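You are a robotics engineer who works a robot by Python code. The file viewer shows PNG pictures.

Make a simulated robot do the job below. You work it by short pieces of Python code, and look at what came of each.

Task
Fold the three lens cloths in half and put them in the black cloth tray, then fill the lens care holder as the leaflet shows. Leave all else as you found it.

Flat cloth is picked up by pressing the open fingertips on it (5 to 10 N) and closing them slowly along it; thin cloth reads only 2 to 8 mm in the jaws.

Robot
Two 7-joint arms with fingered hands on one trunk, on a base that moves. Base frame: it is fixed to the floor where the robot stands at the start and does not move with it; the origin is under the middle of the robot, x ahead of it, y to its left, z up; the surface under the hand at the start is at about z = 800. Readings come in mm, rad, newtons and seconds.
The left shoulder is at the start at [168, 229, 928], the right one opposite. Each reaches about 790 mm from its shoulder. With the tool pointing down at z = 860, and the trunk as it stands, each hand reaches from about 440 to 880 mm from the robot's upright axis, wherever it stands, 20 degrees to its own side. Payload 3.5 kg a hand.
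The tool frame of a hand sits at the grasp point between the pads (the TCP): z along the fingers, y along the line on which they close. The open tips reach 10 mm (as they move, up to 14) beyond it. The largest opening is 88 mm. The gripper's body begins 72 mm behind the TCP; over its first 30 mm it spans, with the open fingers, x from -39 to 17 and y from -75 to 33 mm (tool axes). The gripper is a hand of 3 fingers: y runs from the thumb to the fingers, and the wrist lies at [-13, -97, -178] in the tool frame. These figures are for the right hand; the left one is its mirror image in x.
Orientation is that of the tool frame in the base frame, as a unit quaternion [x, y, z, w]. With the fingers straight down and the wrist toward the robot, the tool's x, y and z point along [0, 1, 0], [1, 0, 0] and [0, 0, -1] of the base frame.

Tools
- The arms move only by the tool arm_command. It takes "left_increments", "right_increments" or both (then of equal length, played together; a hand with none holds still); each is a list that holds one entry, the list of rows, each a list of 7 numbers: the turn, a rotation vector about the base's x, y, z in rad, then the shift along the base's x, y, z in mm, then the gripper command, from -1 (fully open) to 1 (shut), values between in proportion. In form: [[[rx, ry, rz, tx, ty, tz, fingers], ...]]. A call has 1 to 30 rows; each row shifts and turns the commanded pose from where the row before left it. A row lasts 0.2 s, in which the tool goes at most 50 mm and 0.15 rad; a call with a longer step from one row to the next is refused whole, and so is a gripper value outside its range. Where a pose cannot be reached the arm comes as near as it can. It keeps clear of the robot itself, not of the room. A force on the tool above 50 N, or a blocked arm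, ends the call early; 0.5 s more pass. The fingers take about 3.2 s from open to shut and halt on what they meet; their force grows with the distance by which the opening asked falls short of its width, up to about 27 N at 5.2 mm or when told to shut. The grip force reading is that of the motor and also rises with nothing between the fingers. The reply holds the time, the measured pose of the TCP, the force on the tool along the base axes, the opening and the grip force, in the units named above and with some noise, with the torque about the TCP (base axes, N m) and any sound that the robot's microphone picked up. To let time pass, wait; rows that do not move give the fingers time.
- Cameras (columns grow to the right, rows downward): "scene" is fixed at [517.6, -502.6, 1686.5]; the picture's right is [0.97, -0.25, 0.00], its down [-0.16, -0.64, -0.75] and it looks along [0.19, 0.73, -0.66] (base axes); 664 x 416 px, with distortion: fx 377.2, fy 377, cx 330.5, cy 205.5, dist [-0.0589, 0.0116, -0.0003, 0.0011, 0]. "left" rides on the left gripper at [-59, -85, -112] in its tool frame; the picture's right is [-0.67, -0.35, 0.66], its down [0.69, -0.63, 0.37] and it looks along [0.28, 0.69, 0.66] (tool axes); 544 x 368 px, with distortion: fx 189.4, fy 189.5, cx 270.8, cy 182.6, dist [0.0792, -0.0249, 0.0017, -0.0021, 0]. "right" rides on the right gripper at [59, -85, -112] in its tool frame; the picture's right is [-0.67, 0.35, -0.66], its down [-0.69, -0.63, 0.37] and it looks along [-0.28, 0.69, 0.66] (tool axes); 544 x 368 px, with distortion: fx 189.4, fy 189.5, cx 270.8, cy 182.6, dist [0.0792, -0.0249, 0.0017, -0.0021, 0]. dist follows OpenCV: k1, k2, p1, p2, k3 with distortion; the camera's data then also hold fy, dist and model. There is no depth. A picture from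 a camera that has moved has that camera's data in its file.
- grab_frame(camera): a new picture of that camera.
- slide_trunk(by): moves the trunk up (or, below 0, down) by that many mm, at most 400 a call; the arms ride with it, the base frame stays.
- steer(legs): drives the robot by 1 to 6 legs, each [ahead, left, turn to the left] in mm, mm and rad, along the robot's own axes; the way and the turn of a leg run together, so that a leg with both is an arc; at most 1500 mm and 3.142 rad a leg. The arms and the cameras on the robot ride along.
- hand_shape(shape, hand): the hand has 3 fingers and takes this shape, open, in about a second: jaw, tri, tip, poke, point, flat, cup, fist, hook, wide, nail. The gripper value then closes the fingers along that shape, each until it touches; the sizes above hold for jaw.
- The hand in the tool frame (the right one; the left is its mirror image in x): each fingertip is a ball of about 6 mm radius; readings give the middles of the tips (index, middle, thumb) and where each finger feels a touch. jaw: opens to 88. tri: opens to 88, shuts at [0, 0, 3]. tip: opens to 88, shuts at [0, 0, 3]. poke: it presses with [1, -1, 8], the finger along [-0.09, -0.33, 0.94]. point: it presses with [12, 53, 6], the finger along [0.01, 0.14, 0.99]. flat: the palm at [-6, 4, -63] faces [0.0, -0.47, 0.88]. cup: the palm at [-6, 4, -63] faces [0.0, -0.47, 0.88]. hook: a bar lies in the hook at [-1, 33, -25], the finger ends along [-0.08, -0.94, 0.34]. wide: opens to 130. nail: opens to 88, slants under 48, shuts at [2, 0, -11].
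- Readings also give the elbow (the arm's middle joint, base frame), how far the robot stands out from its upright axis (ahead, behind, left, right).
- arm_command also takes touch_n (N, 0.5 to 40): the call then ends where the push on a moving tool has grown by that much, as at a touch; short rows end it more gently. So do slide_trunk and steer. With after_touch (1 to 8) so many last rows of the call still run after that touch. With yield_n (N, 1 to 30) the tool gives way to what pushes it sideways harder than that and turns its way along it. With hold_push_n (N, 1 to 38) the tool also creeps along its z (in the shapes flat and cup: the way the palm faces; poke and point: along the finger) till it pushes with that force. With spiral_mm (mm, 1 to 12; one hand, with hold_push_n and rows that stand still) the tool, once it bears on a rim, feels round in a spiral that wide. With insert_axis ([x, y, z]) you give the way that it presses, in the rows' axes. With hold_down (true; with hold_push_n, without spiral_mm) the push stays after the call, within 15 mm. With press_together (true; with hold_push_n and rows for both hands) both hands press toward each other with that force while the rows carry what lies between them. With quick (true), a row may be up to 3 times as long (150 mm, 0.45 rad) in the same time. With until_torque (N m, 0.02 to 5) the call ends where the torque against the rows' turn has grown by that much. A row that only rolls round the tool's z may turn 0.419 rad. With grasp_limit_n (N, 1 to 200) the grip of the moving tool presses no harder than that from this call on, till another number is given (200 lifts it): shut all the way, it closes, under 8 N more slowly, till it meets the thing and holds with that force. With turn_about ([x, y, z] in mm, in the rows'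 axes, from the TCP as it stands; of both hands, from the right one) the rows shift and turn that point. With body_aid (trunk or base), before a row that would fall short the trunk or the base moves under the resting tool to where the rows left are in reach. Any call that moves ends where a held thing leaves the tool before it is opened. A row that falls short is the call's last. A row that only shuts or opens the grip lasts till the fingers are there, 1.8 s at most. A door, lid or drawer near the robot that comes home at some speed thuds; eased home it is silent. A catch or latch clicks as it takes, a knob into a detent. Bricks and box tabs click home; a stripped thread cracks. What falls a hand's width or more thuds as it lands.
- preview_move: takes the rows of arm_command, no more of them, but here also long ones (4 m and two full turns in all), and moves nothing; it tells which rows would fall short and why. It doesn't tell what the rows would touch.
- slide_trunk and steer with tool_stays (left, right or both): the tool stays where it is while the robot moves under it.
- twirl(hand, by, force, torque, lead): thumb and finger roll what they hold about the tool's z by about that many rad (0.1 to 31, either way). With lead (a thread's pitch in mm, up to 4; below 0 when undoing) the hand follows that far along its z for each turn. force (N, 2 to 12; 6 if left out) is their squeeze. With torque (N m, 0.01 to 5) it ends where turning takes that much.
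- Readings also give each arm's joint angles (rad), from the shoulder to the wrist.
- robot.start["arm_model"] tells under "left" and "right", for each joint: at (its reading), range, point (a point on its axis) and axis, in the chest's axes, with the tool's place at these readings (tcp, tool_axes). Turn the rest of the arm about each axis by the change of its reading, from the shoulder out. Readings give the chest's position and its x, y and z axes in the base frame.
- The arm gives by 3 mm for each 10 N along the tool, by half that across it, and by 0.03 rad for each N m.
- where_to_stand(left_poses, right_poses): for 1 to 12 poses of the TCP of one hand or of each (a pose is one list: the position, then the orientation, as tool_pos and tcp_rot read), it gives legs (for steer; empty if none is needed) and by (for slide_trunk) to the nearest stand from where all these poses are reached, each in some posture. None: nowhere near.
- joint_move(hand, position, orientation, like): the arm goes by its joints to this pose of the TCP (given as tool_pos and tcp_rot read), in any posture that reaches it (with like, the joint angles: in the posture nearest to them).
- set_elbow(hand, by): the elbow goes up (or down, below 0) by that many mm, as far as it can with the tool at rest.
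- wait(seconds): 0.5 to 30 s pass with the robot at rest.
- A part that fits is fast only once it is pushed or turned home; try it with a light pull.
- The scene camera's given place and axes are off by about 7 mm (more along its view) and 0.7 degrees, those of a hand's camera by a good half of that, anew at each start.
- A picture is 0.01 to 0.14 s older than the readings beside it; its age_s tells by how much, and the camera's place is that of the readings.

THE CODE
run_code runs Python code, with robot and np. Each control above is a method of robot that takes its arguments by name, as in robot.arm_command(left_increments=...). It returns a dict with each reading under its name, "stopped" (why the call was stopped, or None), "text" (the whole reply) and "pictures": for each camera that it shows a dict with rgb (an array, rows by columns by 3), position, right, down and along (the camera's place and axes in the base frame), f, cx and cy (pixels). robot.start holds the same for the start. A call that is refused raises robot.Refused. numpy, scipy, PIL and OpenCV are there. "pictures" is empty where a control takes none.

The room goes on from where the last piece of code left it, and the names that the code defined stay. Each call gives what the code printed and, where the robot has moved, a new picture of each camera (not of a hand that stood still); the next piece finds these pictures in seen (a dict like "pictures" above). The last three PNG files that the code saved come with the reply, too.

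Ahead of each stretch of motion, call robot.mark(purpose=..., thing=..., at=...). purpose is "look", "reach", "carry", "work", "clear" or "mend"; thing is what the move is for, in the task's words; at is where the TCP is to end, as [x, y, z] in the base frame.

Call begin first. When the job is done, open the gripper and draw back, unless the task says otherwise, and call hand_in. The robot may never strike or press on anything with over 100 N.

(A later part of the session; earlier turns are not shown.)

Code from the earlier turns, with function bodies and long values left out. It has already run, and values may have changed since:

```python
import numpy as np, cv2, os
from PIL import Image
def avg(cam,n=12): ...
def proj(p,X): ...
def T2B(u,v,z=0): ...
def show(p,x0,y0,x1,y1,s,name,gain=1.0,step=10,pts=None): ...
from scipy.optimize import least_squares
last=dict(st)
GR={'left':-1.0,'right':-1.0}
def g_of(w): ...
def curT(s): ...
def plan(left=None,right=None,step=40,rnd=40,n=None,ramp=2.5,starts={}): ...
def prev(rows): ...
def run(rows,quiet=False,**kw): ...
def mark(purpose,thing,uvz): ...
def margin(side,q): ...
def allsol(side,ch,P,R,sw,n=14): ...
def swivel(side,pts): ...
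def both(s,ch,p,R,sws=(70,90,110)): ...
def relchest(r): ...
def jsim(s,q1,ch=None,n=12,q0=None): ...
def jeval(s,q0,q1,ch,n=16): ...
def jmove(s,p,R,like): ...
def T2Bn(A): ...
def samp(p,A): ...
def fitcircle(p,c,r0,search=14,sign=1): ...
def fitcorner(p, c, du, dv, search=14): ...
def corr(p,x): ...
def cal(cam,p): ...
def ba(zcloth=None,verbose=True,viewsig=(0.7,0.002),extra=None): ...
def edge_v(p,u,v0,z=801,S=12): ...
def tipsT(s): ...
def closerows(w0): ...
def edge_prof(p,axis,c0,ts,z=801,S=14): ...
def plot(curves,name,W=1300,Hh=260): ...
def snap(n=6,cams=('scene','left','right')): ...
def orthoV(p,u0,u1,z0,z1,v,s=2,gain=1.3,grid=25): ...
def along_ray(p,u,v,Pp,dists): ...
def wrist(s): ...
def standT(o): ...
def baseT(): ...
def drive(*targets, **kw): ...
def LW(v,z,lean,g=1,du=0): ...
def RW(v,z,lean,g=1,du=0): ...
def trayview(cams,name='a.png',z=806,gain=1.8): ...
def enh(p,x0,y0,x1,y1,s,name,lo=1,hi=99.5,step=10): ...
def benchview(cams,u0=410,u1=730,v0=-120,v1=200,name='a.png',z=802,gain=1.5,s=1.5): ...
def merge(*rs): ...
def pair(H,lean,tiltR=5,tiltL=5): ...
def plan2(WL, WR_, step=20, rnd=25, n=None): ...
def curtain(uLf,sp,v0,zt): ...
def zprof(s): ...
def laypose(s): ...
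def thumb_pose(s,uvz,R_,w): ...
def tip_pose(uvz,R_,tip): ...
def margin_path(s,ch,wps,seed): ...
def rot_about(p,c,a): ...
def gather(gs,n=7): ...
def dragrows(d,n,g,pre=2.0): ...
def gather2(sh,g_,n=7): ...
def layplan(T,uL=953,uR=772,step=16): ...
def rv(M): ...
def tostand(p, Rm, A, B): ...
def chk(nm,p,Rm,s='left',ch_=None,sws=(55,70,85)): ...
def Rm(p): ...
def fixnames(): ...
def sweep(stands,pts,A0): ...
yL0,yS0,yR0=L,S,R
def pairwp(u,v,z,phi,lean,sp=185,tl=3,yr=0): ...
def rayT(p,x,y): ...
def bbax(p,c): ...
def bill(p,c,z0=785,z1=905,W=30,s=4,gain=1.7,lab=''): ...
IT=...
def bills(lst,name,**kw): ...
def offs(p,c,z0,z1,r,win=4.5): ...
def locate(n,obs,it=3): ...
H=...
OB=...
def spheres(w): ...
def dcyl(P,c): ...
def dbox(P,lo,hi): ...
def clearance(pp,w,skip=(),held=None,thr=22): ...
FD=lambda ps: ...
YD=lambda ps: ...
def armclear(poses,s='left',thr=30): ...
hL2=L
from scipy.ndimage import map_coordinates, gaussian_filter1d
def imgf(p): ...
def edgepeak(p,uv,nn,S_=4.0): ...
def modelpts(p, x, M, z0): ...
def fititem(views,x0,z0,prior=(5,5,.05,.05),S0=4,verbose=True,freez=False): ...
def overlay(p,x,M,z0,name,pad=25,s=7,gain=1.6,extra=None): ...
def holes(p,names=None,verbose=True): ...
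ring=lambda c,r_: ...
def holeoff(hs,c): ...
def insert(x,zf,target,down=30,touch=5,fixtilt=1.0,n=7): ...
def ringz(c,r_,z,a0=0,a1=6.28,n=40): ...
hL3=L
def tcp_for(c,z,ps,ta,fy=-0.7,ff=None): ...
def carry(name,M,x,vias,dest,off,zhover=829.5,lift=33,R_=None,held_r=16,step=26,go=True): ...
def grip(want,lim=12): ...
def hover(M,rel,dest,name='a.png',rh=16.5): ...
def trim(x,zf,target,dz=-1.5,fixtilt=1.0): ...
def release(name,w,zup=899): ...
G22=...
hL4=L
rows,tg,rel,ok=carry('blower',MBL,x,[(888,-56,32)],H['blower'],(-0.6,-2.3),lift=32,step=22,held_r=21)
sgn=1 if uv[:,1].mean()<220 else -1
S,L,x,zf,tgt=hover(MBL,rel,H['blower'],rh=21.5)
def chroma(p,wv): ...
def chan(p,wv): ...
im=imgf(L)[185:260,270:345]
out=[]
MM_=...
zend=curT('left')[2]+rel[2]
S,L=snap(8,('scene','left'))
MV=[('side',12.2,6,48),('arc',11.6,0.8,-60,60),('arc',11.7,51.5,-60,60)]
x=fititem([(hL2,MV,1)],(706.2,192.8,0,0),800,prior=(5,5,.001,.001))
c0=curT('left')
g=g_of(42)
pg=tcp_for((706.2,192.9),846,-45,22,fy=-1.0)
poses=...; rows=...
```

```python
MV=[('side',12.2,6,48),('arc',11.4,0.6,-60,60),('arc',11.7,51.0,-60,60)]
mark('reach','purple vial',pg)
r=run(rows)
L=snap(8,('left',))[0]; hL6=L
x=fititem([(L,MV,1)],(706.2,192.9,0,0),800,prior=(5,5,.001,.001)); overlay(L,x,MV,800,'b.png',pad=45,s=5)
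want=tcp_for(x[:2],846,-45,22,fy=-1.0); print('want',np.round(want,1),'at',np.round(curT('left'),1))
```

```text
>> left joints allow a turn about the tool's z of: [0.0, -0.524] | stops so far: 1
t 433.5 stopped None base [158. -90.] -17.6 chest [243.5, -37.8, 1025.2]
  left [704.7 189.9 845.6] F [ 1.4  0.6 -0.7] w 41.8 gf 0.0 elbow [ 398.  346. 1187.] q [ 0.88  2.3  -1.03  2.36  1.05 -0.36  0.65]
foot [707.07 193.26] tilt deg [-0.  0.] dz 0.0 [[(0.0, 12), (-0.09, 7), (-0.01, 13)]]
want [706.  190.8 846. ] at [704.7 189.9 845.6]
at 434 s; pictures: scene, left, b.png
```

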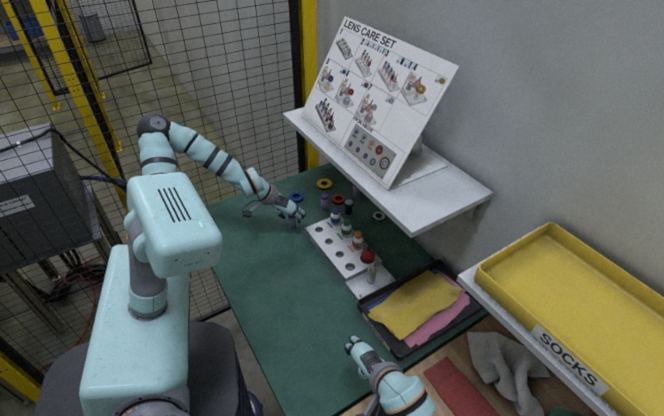

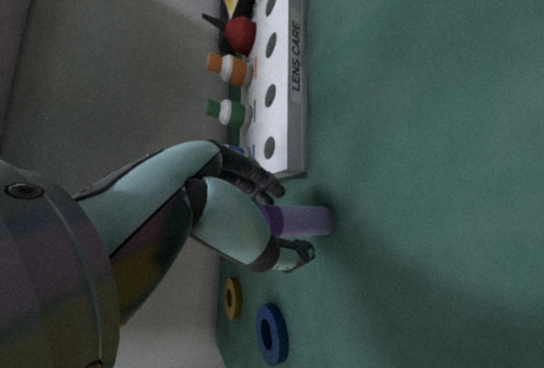

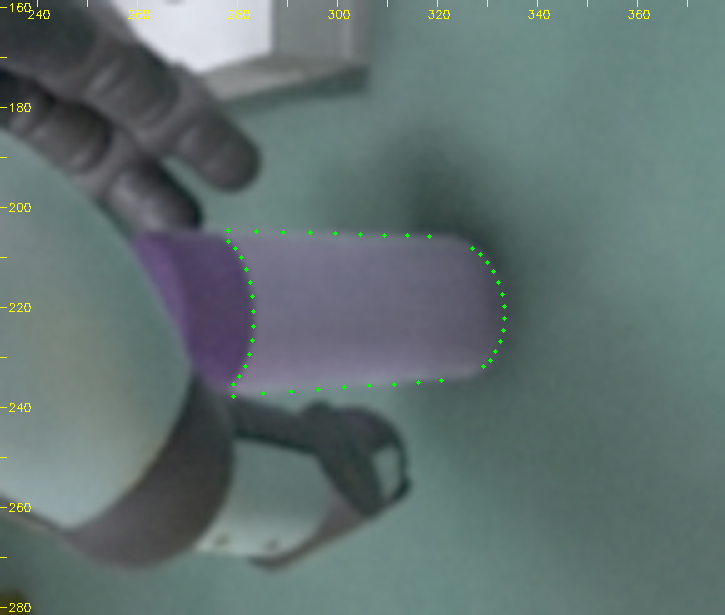

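```python
r=grip(want,lim=11)
MVh=[('side',12.2,6,44,(sgn,)),('side',12.2,5,18,(-sgn,)),('arc',11.4,0.6,-60,60),('arc',11.7,51.0,0,60)]
L=snap(6,('left',))[0]; x=fititem([(L,MVh,1)],x[:4],800,prior=(5,5,.02,.02)); overlay(L,x,MVh,800,'b.png',pad=45,s=5)
rows,tg,rel,ok=carry('vA',MVh,x,[(748,95,32)],H['v3'],(-0.6,-2.0),lift=32,step=28,held_r=12.2)
if ok and last['left_finger_force']>5:
    mark('carry','purple vial',(tg[0],tg[1],tg[2]-22))
    r=run(rows); S,L,x,zf,tgt=hover(MVh,rel,H['v3'],rh=12.7)
```

```text
>> left joints allow a turn about the tool's z of: [0.0, -0.524] | stops so far: 1
grip at [706.3 190.8 846. ] w 17.4 gf 8.9 [[-5.8, 12.7, 4.1], [10.3, 13.7, 3.2], [0.5, -17.0, 2.5]] touch [[-2.8, 10.3, 3.7], [8.6, 9.9, 1.4], [0.1, -12.9, 1.9]]
foot [708.63 196.73] tilt deg [-1.2 -3. ] dz 0.0 [[(0.07, 9), (-0.0, 9), (0.04, 9), (0.02, 12)]]
preview: 11 rows every row is in reach
left fingertips at the last pose, as now bent (base frame): [[741.0, 204.0, 870.0], [748.0, 215.0, 877.0], [716.0, 221.0, 874.0]]
clear: {}
arm: {} end elbow [ 579.  291. 1009.] q [ 1.21  1.35 -0.73  2.19  1.42 -1.61  1.01]
   >> left joints allow a turn about the tool's z of: [2.094, -1.047] | stops so far: 1
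t 438.2 stopped None base [158. -90.] -17.6 chest [244.1, -38.2, 1025.7]
  left [760.6 -14.3 875.7] F [ 0.9  2.3 -1.4] w 16.3 gf 10.8 elbow [579. 291. 998.] q [ 1.16  1.33 -0.65  2.2   1.44 -1.67  1.02]
foot [761.75  -9.24] tilt deg [-0.9 -2. ] dz -0.0 [[(-0.06, 5), (1.78, 0), (0.02, 9), (-0.01, 12)]]
{'blue': ([-0.1, -1.3], np.float64(0.5)), 'green': ([0.1, -1.5], np.float64(0.4)), 'orange': ([-2.0, 5.8], np.float64(0.2)), 'blower': ([-0.9, -2.2], np.float64(0.6)), 'v2': ([-0.9, -1.6], np.float64(1.0)), 'v3': ([0.8, -2.8], np.float64(0.5)), 'loupe': ([-0.6, -1.6], np.float64(1.0))}
zf 829.7 hole [763.32  -7.57] err [-1.56 -1.67]
at 438 s; pictures: scene, left, b.png, a.png
```

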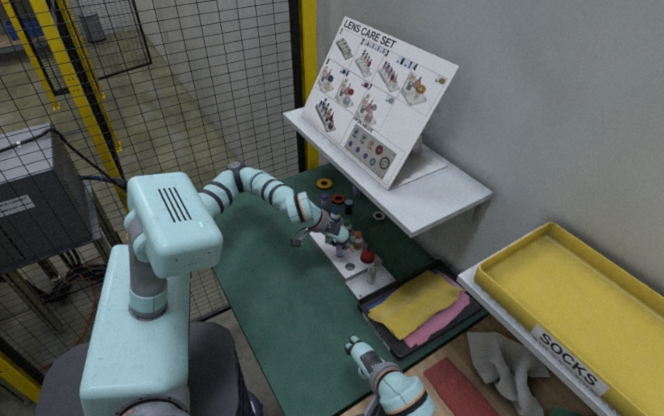

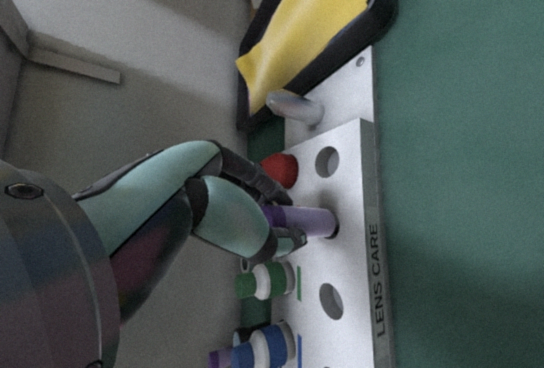

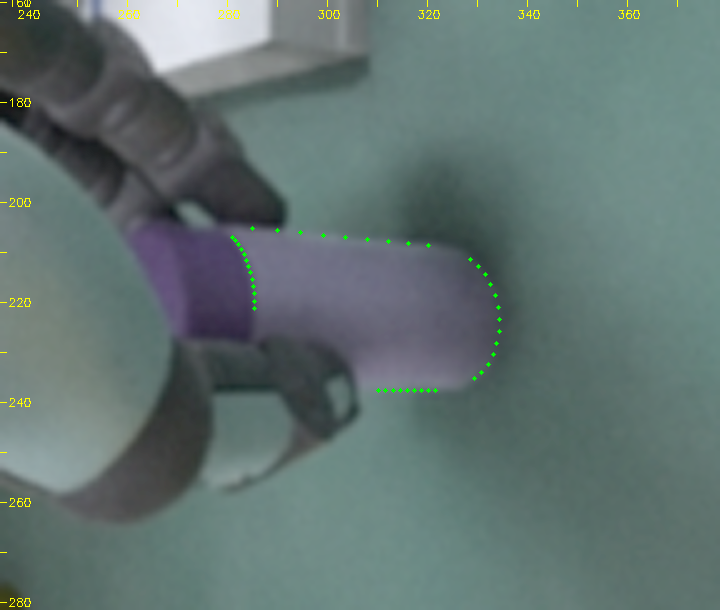

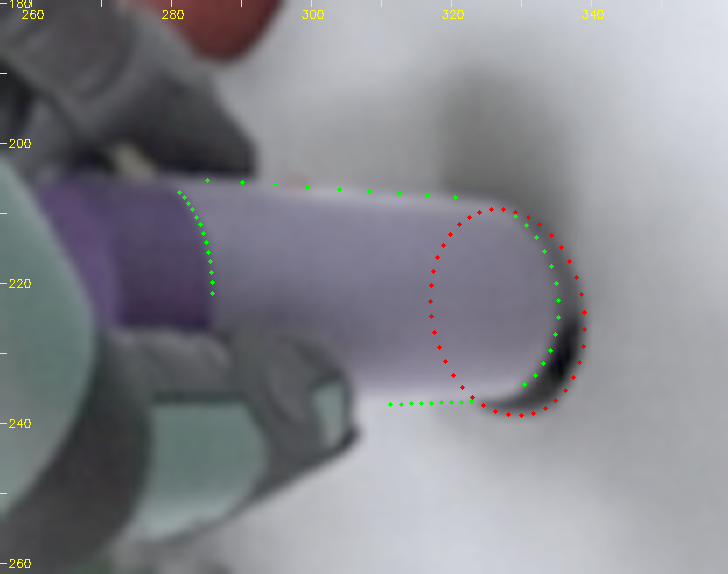

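```python
S=cal('scene',avg('scene',16)[0])
MVs=[('side',12.2,8,34)]
print('scene holes',{k:np.round(o[0][:2]-np.array(H[k]),2).tolist() for k,o in holes(S,['v1','v2','loupe'],False).items()})
o_,r_,e_=offs(S,H['v3'],zf+6,zf+26,12.2); print('scene lateral',round(o_,2),round(r_,2),np.round(e_,2),' predicted',round((np.array([x[0]+16*x[2],x[1]+16*x[3]])-tgt)@e_[:2],2))
im=np.hstack([bill(S,H['v3'],z0=805,z1=900,s=6),bill(L,tgt,z0=805,z1=900,s=6)]); Image.fromarray(im).save('a.png')
```

```text
scene holes {'v1': [-7.84, 1.41], 'v2': [3.71, 4.34], 'loupe': [0.02, 0.07]}
scene lateral 0.06 11.54 [ 0.83 -0.55  0.  ]  predicted -0.28
at 438 s; pictures: a.png
```

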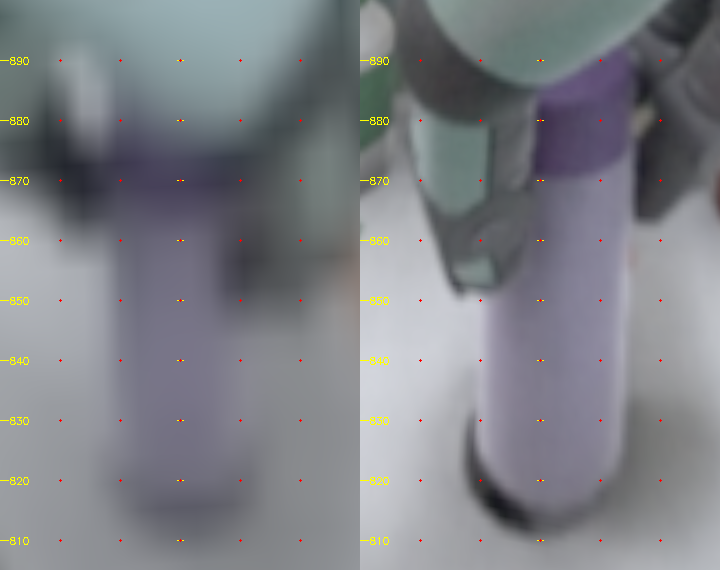

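```python
x[0]+=0.2
r=insert(x,zf,tgt,down=zf-807.3+4,n=6)
zend=curT('left')[2]+rel[2]; print('foot z',round(zend,1))
L=snap(6,('left',))[0]; show(L,240,160,380,290,6,'a.png',1.6)
```

```text
trim [2.1  3.28 0.2 ] turn [-2.   0.9  0. ]
   >> left joints allow a turn about the tool's z of: [2.443, -1.047] | stops so far: 1 | stopped in row 7 (left hand): the force on the tool changed by as much as was asked; the commanded pose now lies on the row's line, as far along as the tool got
STOPPED stopped in row 7 (left hand): the force on the tool changed by as much as was asked; the commanded pose now lies on the row's line, as far along as the tool got
t 440.3 stopped stopped in row 7 (left hand): the force on the tool changed by as much as was asked; the commanded pose now lies on the row's line, as far along as the tool got base [158. -90.] -17.8 chest [243.5, -39.3, 1025.8]
  left [762.  -13.7 854.5] F [-0.5 -3.8 -0.8] w 11.3 gf 10.4 elbow [572. 297. 986.] q [ 1.08  1.32 -0.63  2.2   1.36 -1.58  0.98]
foot z 808.5
at 440 s; pictures: scene, left, a.png
```

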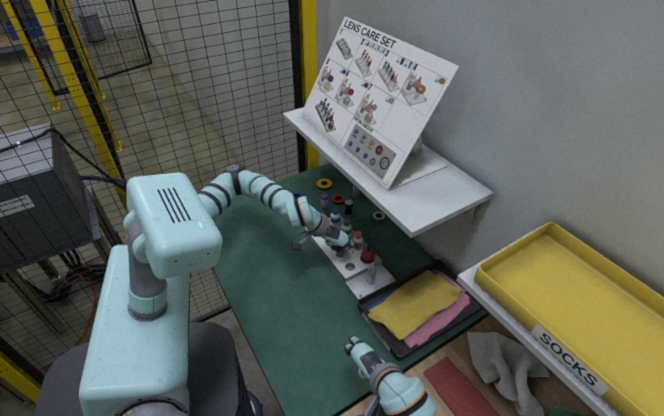

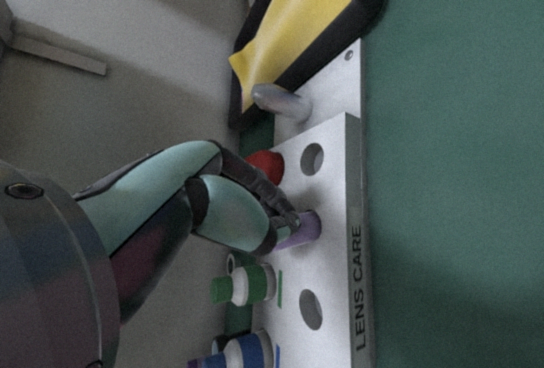

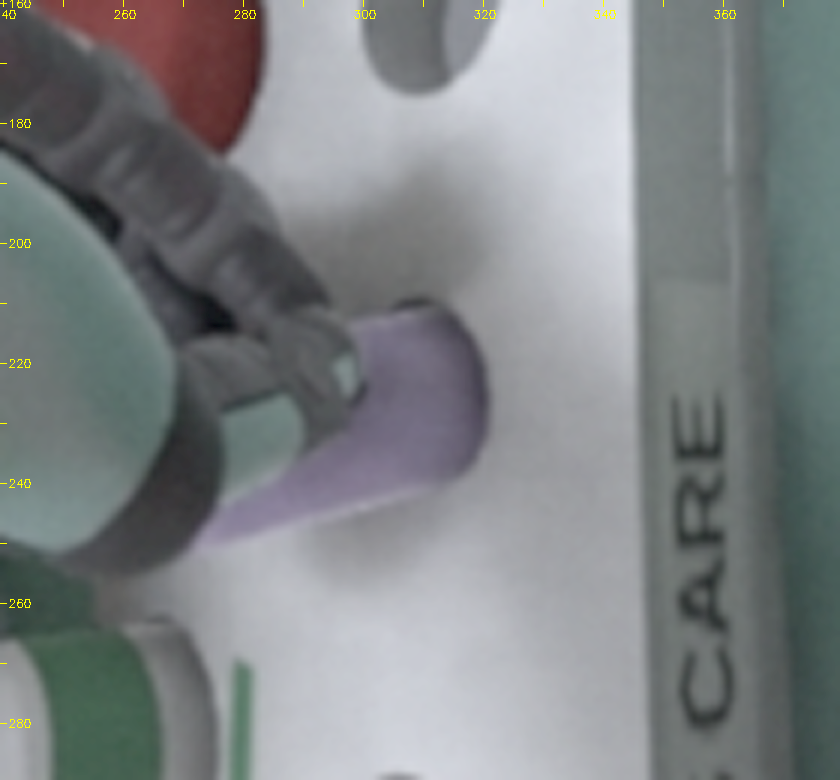

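```python
print(last['text'])
print(np.round(tipsT('left'),1))
S=cal('scene',avg('scene',16)[0]); L=cal('left',avg('left',12)[0]); R=cal('right',avg('right',12)[0])
show(S,315,215,375,275,14,'a.png',1.6)
show(L,220,190,340,290,9,'b.png',2.0)
show(R,250,110,330,190,11,'c.png',1.8)
```

```text
t: 440.3
left_tool_pos: [731.6, 213.5, 854.5]
left_tcp_rot: [0.842, 0.511, 0.153, -0.082]
left_ft_force: [0.7, -3.8, -0.8]
left_moment: [-0.15, -0.11, -0.16]
left_grip_width: 11.3
left_finger_force: 10.4
left_shape: jaw
left_fingertips: [[-4.9, 3.0, 1.0], [8.9, 12.9, 2.6], [-3.6, -6.4, 0.2]]
left_touch: [-, [10.5, 9.3, 4.4], [-0.9, -3.5, 5.5]]
left_joint angles: [1.079, 1.325, -0.634, 2.196, 1.361, -1.578, 0.983]
left_elbow: [458.0, 454.0, 986.0]
right_tool_pos: [665.4, -150.4, 904.7]
right_tcp_rot: [-0.105, 0.976, 0.192, 0.005]
right_ft_force: [0.1, -0.8, -1.5]
right_moment: [0.32, 0.0, -0.15]
right_grip_width: 30.5
right_finger_force: 0.1
right_shape: jaw
right_fingertips: [[4.6, 20.8, 4.3], [-10.1, 21.2, 3.2], [0.2, -22.0, 3.0]]
right_joint angles: [1.279, 1.204, -0.77, 1.843, -1.183, 1.283, 1.719]
right_elbow: [498.0, -501.0, 991.0]
left joints allow a turn about the tool's z of: [2.443, -1.047]
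trunk travel left (down, up): [-114.0, 340.0]
robot x, y, heading: [178.0, -39.2, -0.008]
stands out: [600.0, 260.0, 560.0, 530.0]
chest position: [243.5, -39.3, 1025.8]
chest axes: [[0.953, -0.0022, -0.3031], [0.0027, 1.0, 0.001], [0.3031, -0.0018, 0.953]]
stops so far: 1
stopped in row 7 (left hand): the force on the tool changed by as much as was asked; the commanded pose now lies on the row's line, as far along as the tool got
[[761.1 -18.9 851.9]
 [777.6 -16.3 855.3]
 [755.1 -11.6 853. ]]
at 440 s; pictures: a.png, b.png, c.png
```

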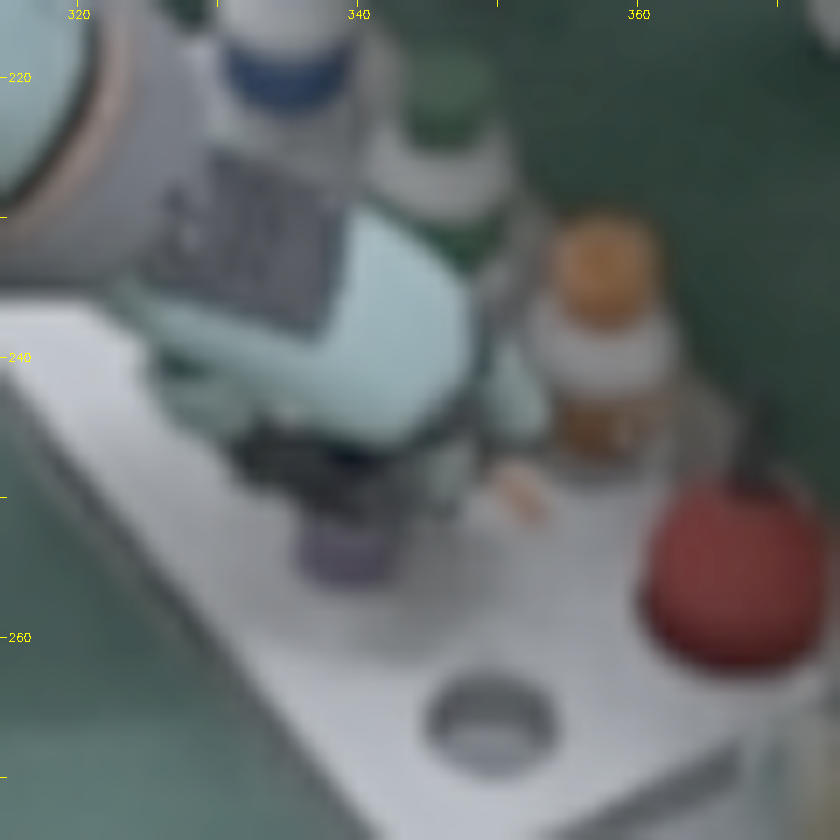

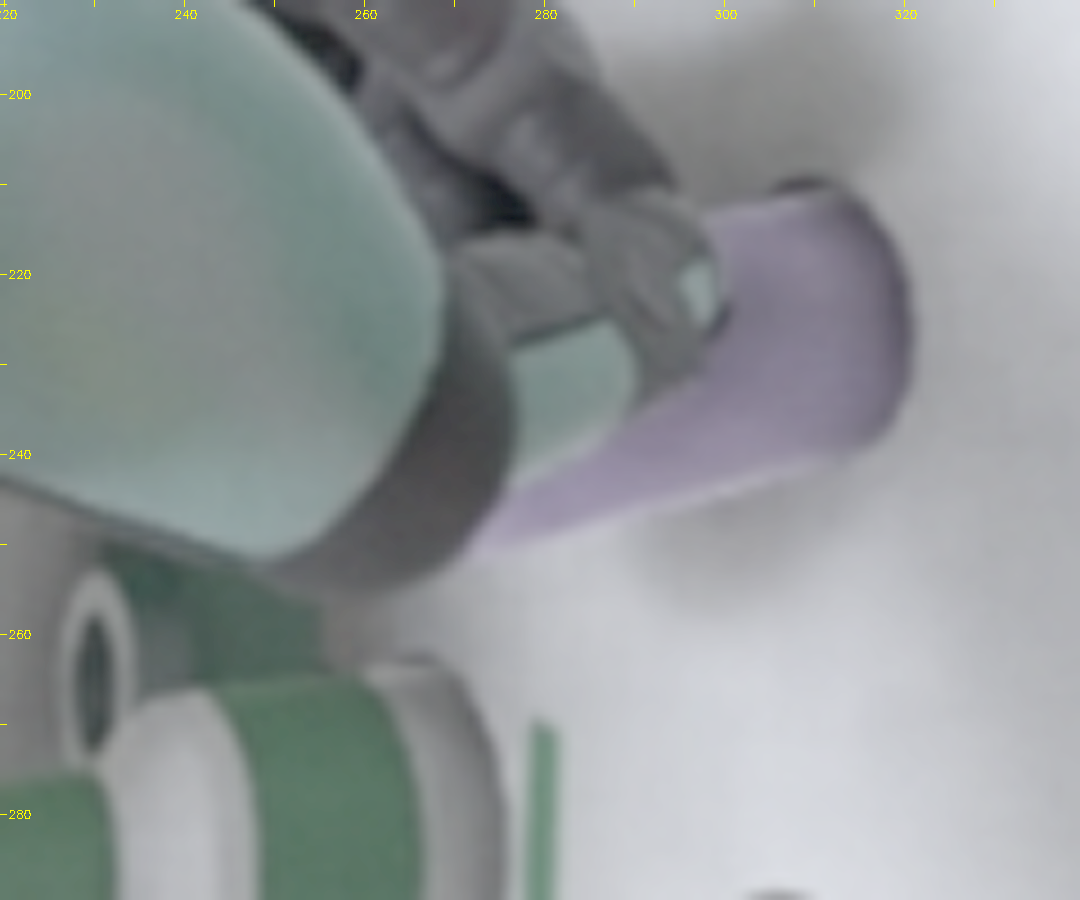

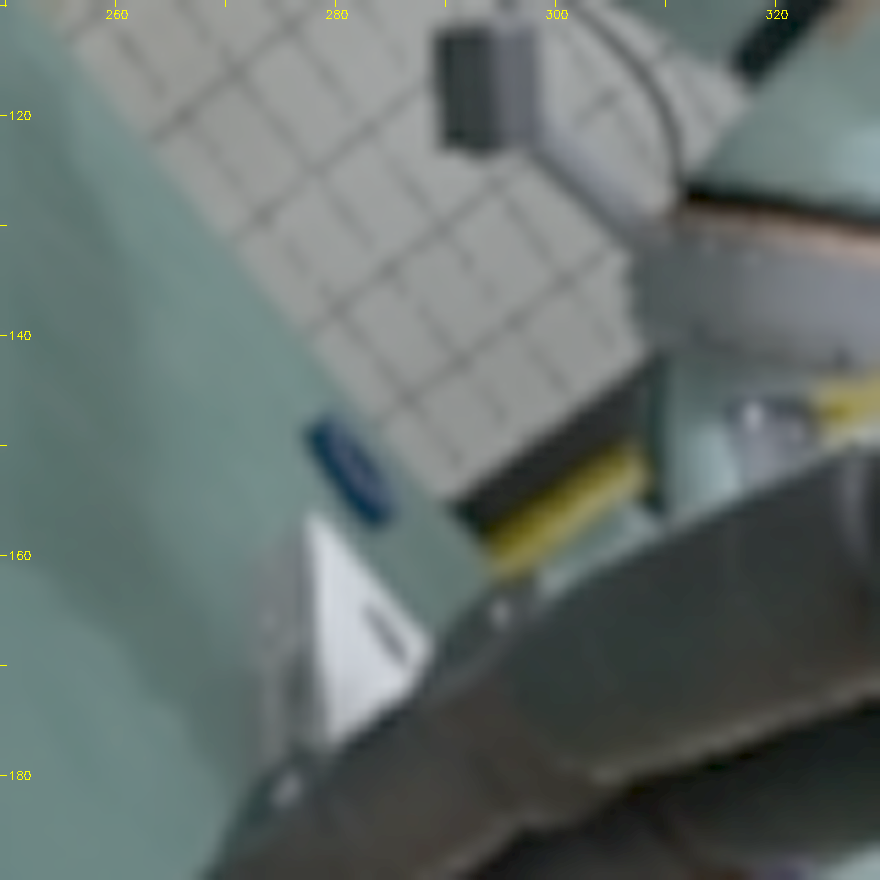

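```python
c0=curT('left'); mark('mend','purple vial',c0)
r=run({'left':[[0,0,0,0,0,0,g_of(44)],[0,0,0,0,0,0,g_of(44)]]})
S,L=snap(8,('scene','left'))
show(L,220,170,340,290,7,'b.png',2.0); show(S,315,215,375,275,12,'a.png',1.6)
```

```text
>> left joints allow a turn about the tool's z of: [2.443, -1.047] | stops so far: 1
t 442.1 stopped None base [158. -90.] -17.6 chest [244.0, -38.1, 1025.7]
  left [762.7 -12.6 854.1] F [ 1.8  0.7 -2.3] w 44.5 gf 0.2 elbow [572. 297. 986.] q [ 1.08  1.32 -0.64  2.2   1.36 -1.58  0.99]
at 442 s; pictures: scene, left, b.png, a.png
```

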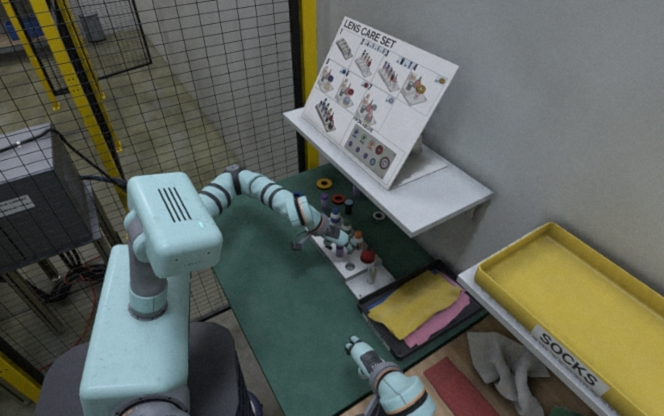

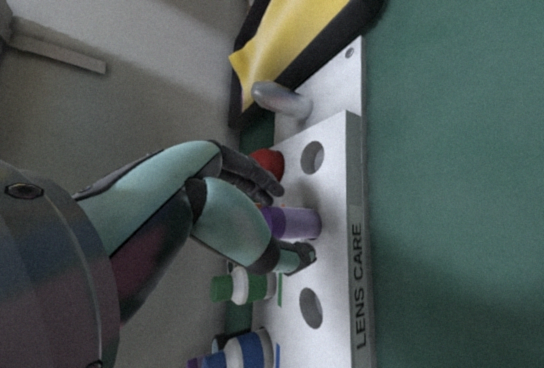

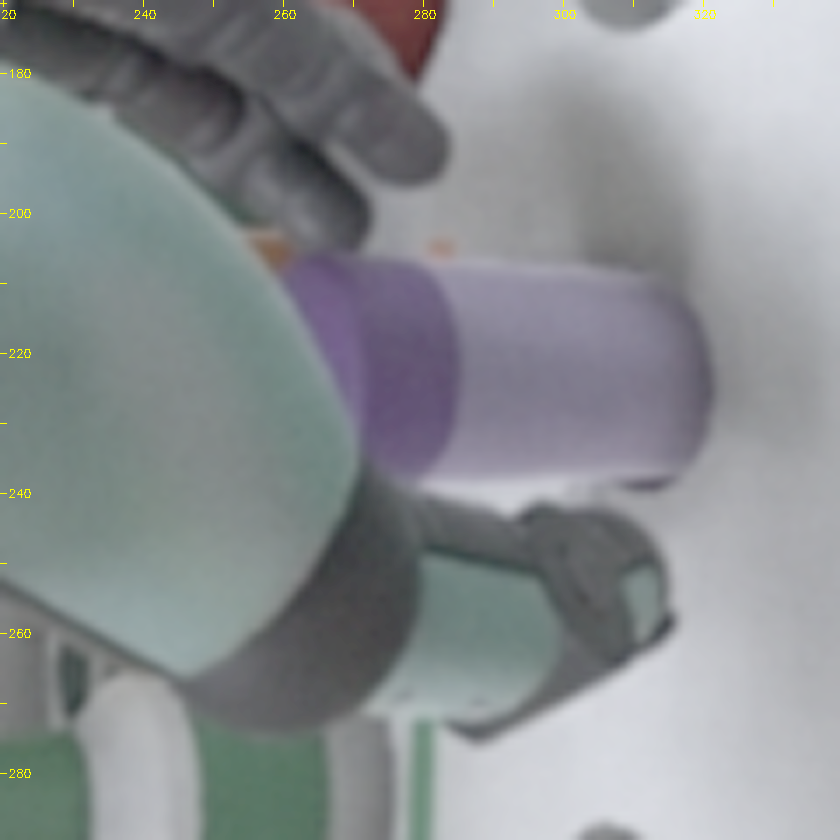

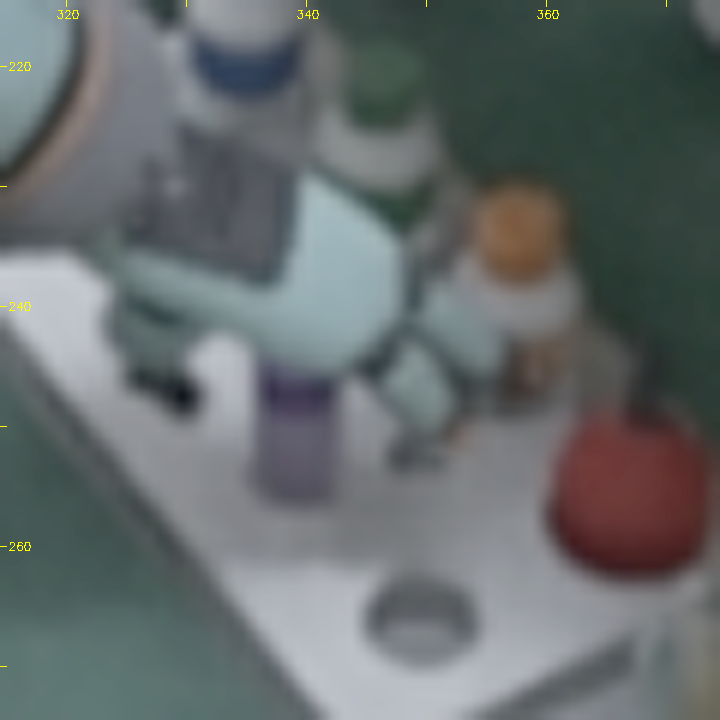

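```python
hs=holes(L,verbose=False); off=holeoff(hs,H['v3'])
MVs=[('side',12.2,22,48),('arc',11.7,51.0,-60,60)]
_=fititem([(L,MVs,1)],(*(np.array(H['v3'])+off),0,0),807.5,prior=(.3,.3,.01,.01),freez=True)
OB['vA']=[*H['v3'],12.2,871]
for nm,p in (('hL3',hL3),('yL0',yL0)):
    for k in ('vB','vC'):
        print(nm,k,end=' '); _=fititem([(p,MV,1)],(*IT[k],0,0),800,prior=(5,5,.001,.001))
c0=curT('left'); g=GR['left']; pg=tcp_for((842.5,215.0),846,-45,22,fy=-1.0,ff=2.0)
rows,poses=plan(left=[((c0[0],c0[1],888),G22,g),((768,165,888),G22,g),((pg[0]-5,pg[1]-4,882),G22,g),(pg,G22,g)],step=36,rnd=16)
o=prev(rows); clearance(poses['left'],44); armclear(poses)
```

```text
foot [763.01  -7.85] tilt deg [-0.1 -0.2] dz 0.57 [[(-0.43, 7), (0.02, 13)]]
hL3 vB foot [843.23 215.32] tilt deg [ 0. -0.] dz 0.0 [[(0.07, 14), (0.53, 6), (-0.12, 13)]]
hL3 vC foot [977.53 216.2 ] tilt deg [0. 0.] dz 0.0 [[(-0.0, 15), (0.92, 2), (-0.06, 13)]]
yL0 vB foot [843.22 216.25] tilt deg [-0.  0.] dz 0.0 [[(0.01, 15), (-0.2, 4), (0.04, 12)]]
yL0 vC foot [976.43 216.91] tilt deg [-0.  0.] dz 0.0 [[(-0.05, 16), (-0.22, 3), (0.05, 13)]]
preview: 12 rows every row is in reach
left fingertips at the last pose, as now bent (base frame): [[764.0, 439.0, 840.0], [770.0, 450.0, 846.0], [715.0, 469.0, 843.0]]
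clear: {'blue': (15, 'tip', 5), 'green': (17, 'tip', 4), 'orange': (18, 'tip', 2), 'vA': (6, 'tip', 0), 'vB': (7, 'tip', 10)}
arm: {} end elbow [ 482.  361. 1085.] q [ 0.78  1.84 -0.69  1.76  1.7  -0.69 -0.03]
at 442 s; pictures: scene
```

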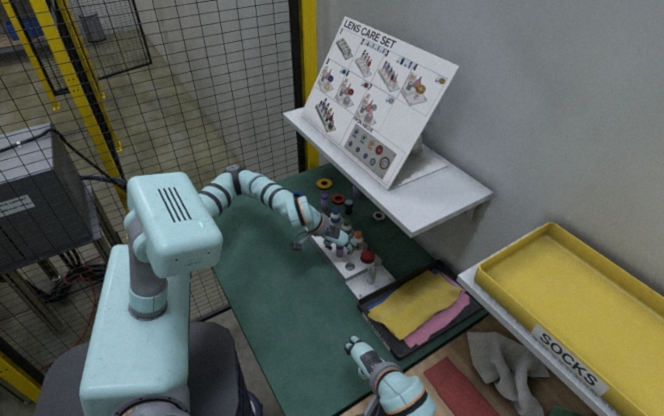

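```python
OB['vC']=[977,216.5,12.2,863]; IT['vC']=(977,216.5)
mark('reach','purple vial',pg)
r=run(rows)
L=snap(8,('left',))[0]; hL7=L
x=fititem([(L,MV,1)],(843,215.3,0,0),800,prior=(5,5,.001,.001)); overlay(L,x,MV,800,'b.png',pad=45,s=5)
want=tcp_for(x[:2],846,-45,22,fy=-1.3,ff=2.2); print('want',np.round(want,1),'at',np.round(curT('left'),1))
if np.linalg.norm(np.array(want)-curT('left'))<4:
    r=grip(want,lim=15)
    L=snap(6,('left',))[0]; x=fititem([(L,MVh,1)],x[:4],800,prior=(5,5,.02,.02)); overlay(L,x,MVh,800,'a.png',pad=45,s=5)
    rows,tg,rel,ok=carry('vB',MVh,x,[(768,165,32)],H['v2'],(-0.6,-1.6),lift=32,step=28,held_r=12.2)
```

```text
>> left joints allow a turn about the tool's z of: [4.189, -1.92] | stops so far: 1
t 445.1 stopped None base [158. -90.] -17.6 chest [243.6, -37.6, 1025.8]
  left [842.5 214.4 844.5] F [1.1 0.9 0.1] w 44.5 gf 0.1 elbow [ 479.  363. 1085.] q [ 0.62  1.84 -0.52  1.76  1.71 -0.7  -0.03]
foot [844.29 215.54] tilt deg [ 0. -0.] dz 0.0 [[(-0.02, 18), (0.02, 6), (-0.03, 11)]]
want [843.7 213.1 846. ] at [842.5 214.4 844.5]
   >> left joints allow a turn about the tool's z of: [4.189, -1.92] | stops so far: 1
grip at [844.2 213.  846.2] w 16.9 gf 11.1 [[-5.7, 12.3, 4.4], [9.8, 12.8, 3.2], [1.0, -18.2, 2.0]] touch [[-3.5, 8.4, 3.7], [8.3, 9.6, 1.6], [1.0, -13.2, 3.8]]
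foot [844.36 218.47] tilt deg [ 0.  -1.5] dz -0.0 [[(-0.05, 9), (0.05, 9), (0.04, 5), (-0.01, 12)]]
preview: 11 rows every row is in reach
left fingertips at the last pose, as now bent (base frame): [[722.0, 265.0, 871.0], [729.0, 275.0, 877.0], [698.0, 283.0, 875.0]]
clear: {'blue': (18, 'fing', 3), 'vA': (17, 'fing', 10)}
arm: {} end elbow [ 532.  338. 1031.] q [ 0.98  1.56 -0.55  2.21  1.43 -1.39  0.82]
at 447 s; pictures: scene, left, b.png, a.png
```

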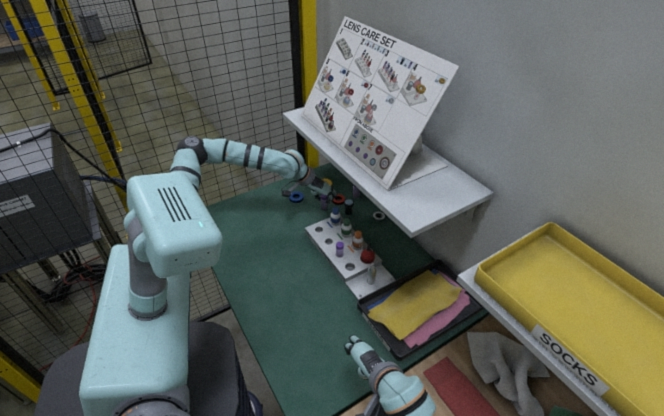

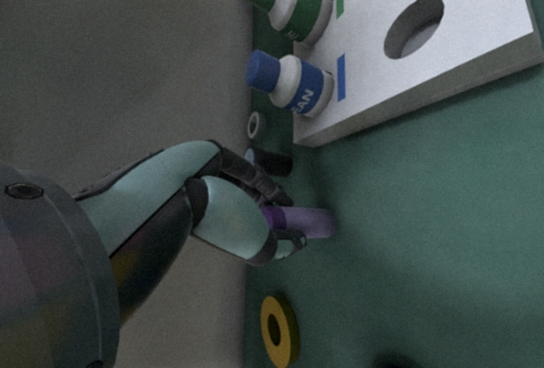

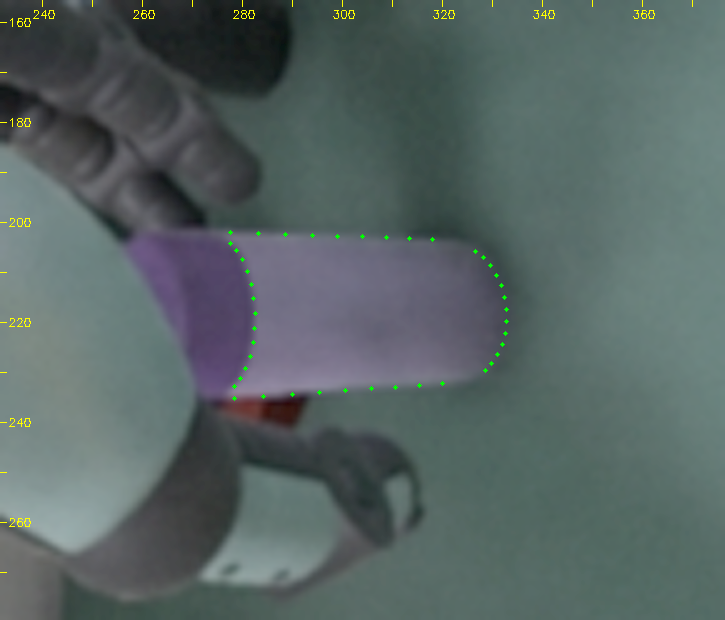

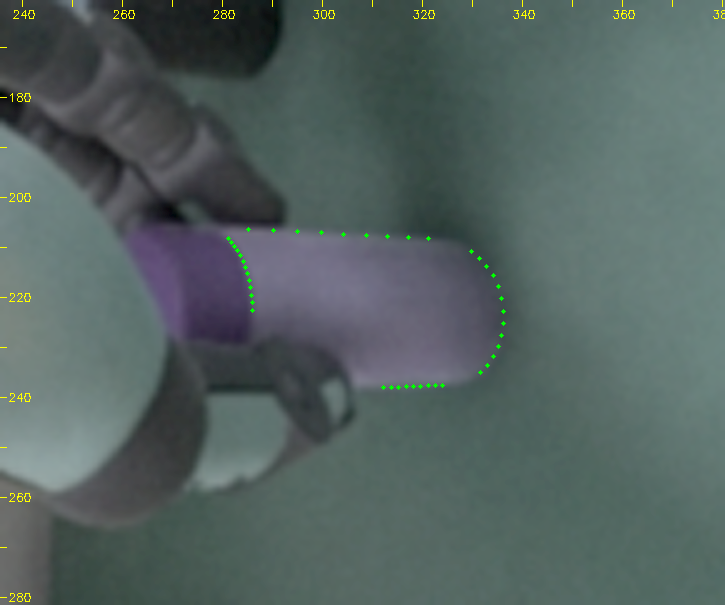

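```python
mark('carry','purple vial',(tg[0],tg[1],tg[2]-22))
r=run(rows); S,L,x,zf,tgt=hover(MVh,rel,H['v2'],rh=12.7); print(last['left_fingertips'],last['left_touch'])
```

```text
>> left joints allow a turn about the tool's z of: [2.269, -1.047] | stops so far: 1
t 450.1 stopped None base [158. -90.] -17.6 chest [244.7, -37.9, 1023.7]
  left [761.6  48.2 876.2] F [ 1.4  2.3 -1.3] w 16.3 gf 15.1 elbow [ 531.  339. 1026.] q [ 0.93  1.56 -0.48  2.23  1.46 -1.43  0.83]
foot [762.66  52.75] tilt deg [-0.6 -1.3] dz -0.0 [[(-1.21, 1), (0.25, 9), (0.17, 4), (0.04, 12)]]
{'blue': ([0.1, -1.9], np.float64(0.5)), 'green': ([1.9, -7.7], np.float64(0.3)), 'orange': ([-2.0, 1.3], np.float64(0.3)), 'blower': ([-0.7, -2.6], np.float64(0.4)), 'v1': ([-0.6, -1.7], np.float64(1.0)), 'v2': ([-0.3, -1.7], np.float64(0.6)), 'v3': ([3.8, -1.2], np.float64(0.3)), 'loupe': ([-0.3, -1.4], np.float64(1.0))}
zf 830.0 hole [763.31  54.18] err [-0.65 -1.44]
[[-6.3, 12.5, 3.6], [9.8, 12.8, 3.2], [-0.1, -17.5, 2.8]] [[-3.7, 8.5, 4.0], [7.2, 9.9, 2.4], [0.8, -13.1, 1.8]]
at 450 s; pictures: scene, left, a.png
```

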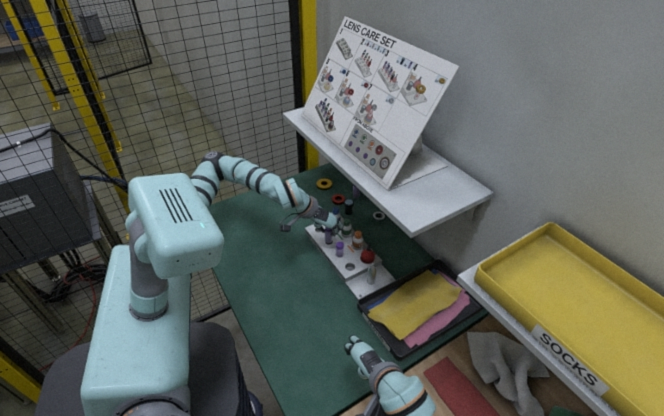

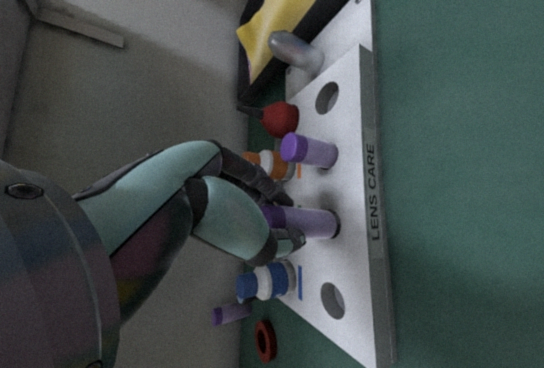

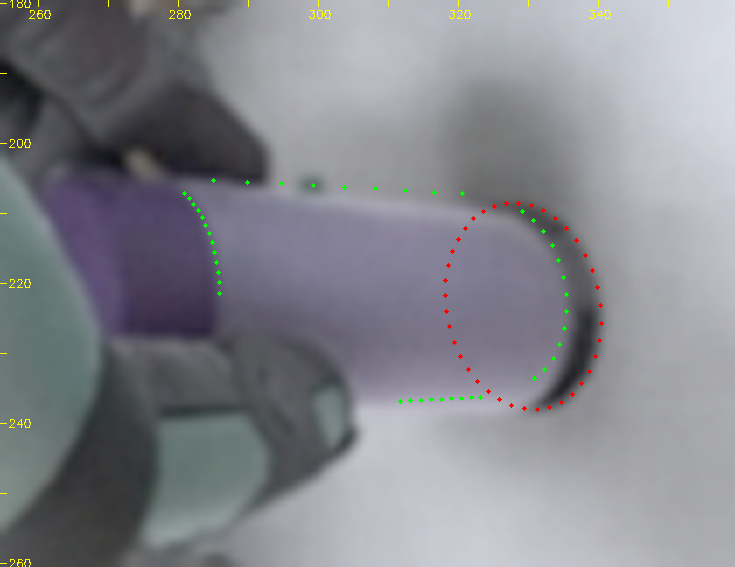

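```python
L=cal('left',avg('left',16)[0])
def footfit(p,c,zf,r=11.4,dz=0.6,a=70,S_=3.0,verbose=True):
    # bright foot against the dark hole: signed edge
    c=np.array(c,float); im=imgf(p).mean(-1)
    for it in range(5):
        M=[('arc',r,dz,-a,0),('arc',r,dz,0,a)]; uv,nn,_=modelpts(p,[c[0],c[1],0,0],M,zf); ctr=proj(p,T2B(c[0],c[1],zf+dz))[0]
        nn=nn*np.sign(((uv-ctr)*nn).sum(1))[:,None]; ss=np.arange(-S_-2,S_+2.01,0.2); X=uv[:,None]+ss[None,:,None]*nn[:,None]
        I=map_coordinates(im,[X[...,1],X[...,0]],order=1); G=-gaussian_filter1d(I,2.5,axis=1,order=1); G[:,np.abs(ss)>S_]=0
        gm=G.max(1); W=np.clip(G-0.6*gm[:,None],0,None); off=(W*ss).sum(1)/(W.sum(1)+1e-9); q=uv+off[:,None]*nn; w=np.clip(gm/np.median(gm),0,1)
        s=least_squares(lambda y: ((modelpts(p,[y[0],y[1],0,0],M,zf)[0]-q)*nn).sum(1)*w,c,loss='cauchy',f_scale=0.4); c=s.x
    if verbose: print('footfit',np.round(c,2),'res',np.round(s.fun[::3],1))
    return c
c=footfit(L,tgt,zf); print('err',np.round(c-tgt,2))
x=np.array([c[0],c[1],0,0,0]); 
top=fititem([(L,[('arc',11.7,51.0,0,62),('side',11.6,52,60,(sgn,))],1)],(c[0],c[1]-1,0,0),zf,prior=(5,5,.0001,.0001),S0=3)
x[2:4]=(top[:2]-c)/53; print('tilt',np.round(np.degrees(x[2:4]),1))
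overlay(L,x,MVh,zf,'a.png',extra=ringz(tgt,12.7,825.4),s=10)
```

```text
footfit [761.72  54.32] res [-0.2 -0.2  0.1  0.1  0.2  0.1  0.1 -0.1 -0.2]
err [-1.59  0.13]
foot [762.31  50.52] tilt deg [0. 0.] dz 0.0 [[(0.02, 10), (0.12, 5)]]
tilt [ 0.6 -4.1]
at 450 s; pictures: a.png
```

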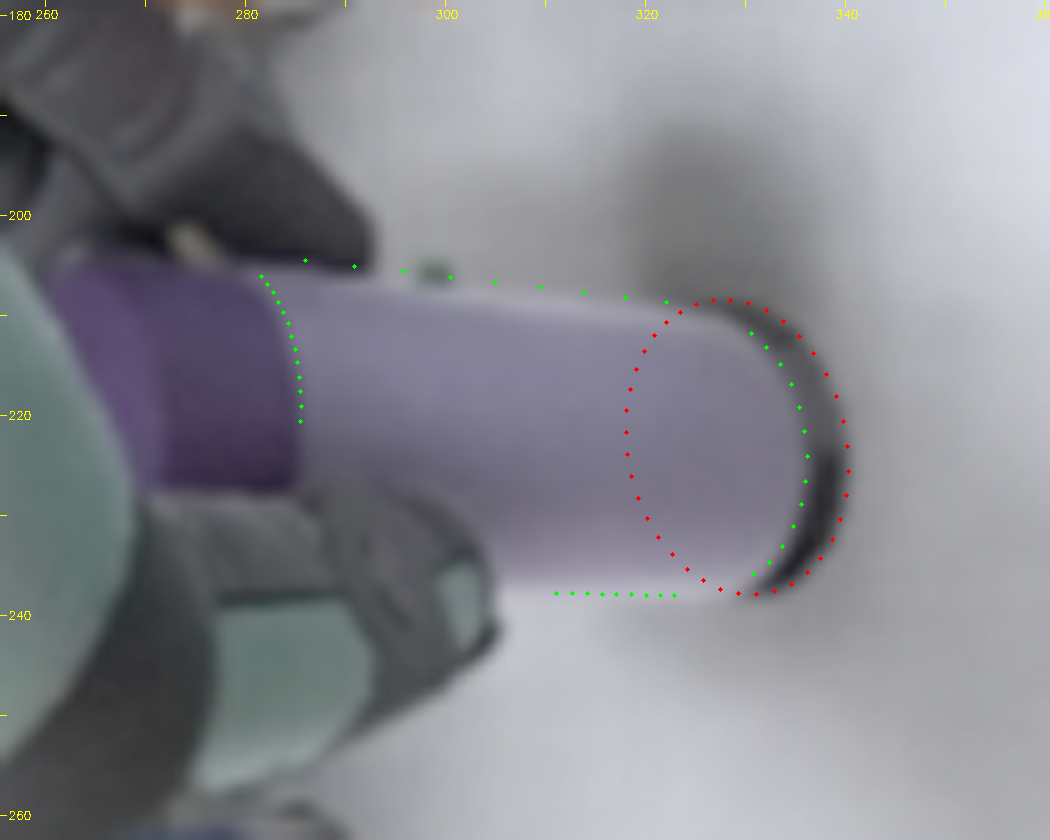

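```python
def vialpose(L,tgt,zf,S=None,dest=None,name='a.png'):
    c=footfit(L,tgt,zf)
    top=fititem([(L,[('arc',11.7,51.0,0,62),('side',11.6,52,60,(sgn,))],1)],(c[0],c[1]-1,0,0),zf,prior=(5,5,.0001,.0001),S0=3.5,verbose=False)
    x=np.r_[c,(top[:2]-c)/53,0]; print('err',np.round(c-tgt,2),'tilt',np.round(np.degrees(x[2:4]),1))
    if S is not None:
        o_,r_,e_=offs(S,dest,zf+4,zf+22,11.6); print('scene lateral',round(o_,2),'r',round(r_,2),np.round(e_[:2],2),' predicted',round((c+14*x[2:4]-tgt)@e_[:2],2))
    overlay(L,x,MVh,zf,name,extra=ringz(tgt,12.7,825.4),s=9); return x
x=vialpose(L,tgt,zf,S,H['v2'])
x[0]+=0.3
rel=trim(x,zf,tgt,dz=-2.3)
S,L=snap(12,('scene','left')); c1=curT('left'); zf=c1[2]+rel[2]; hs=holes(L,['v1','loupe'],False); tgt=np.array(H['v2'])+holeoff(hs,H['v2']); print(zf,tgt,c1)
x=vialpose(L,tgt,zf,S,H['v2'])
```

```text
footfit [761.72  54.32] res [-0.2 -0.2  0.1  0.1  0.2  0.1  0.1 -0.1 -0.2]
err [-1.59  0.13] tilt [ 0.6 -4.1]
scene lateral -1.74 r 10.76 [ 0.86 -0.52]  predicted -0.78
trim [ 0.78  3.17 -1.87] turn [-4.1 -0.6  0. ]
   >> left joints allow a turn about the tool's z of: [4.712, -1.047] | stops so far: 1
828.3677825397342 [763.42609547  54.20638771] [762.97486635  51.64691012 875.        ]
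footfit [764.81  55.2 ] res [-0.  -0.2 -0.   0.1  0.1  0.2  0.1 -0.  -0.4]
err [1.38 0.99] tilt [-1.8  0.9]
scene lateral -0.84 r 10.07 [ 0.86 -0.52]  predicted 0.18
at 451 s; pictures: scene, left, a.png
```

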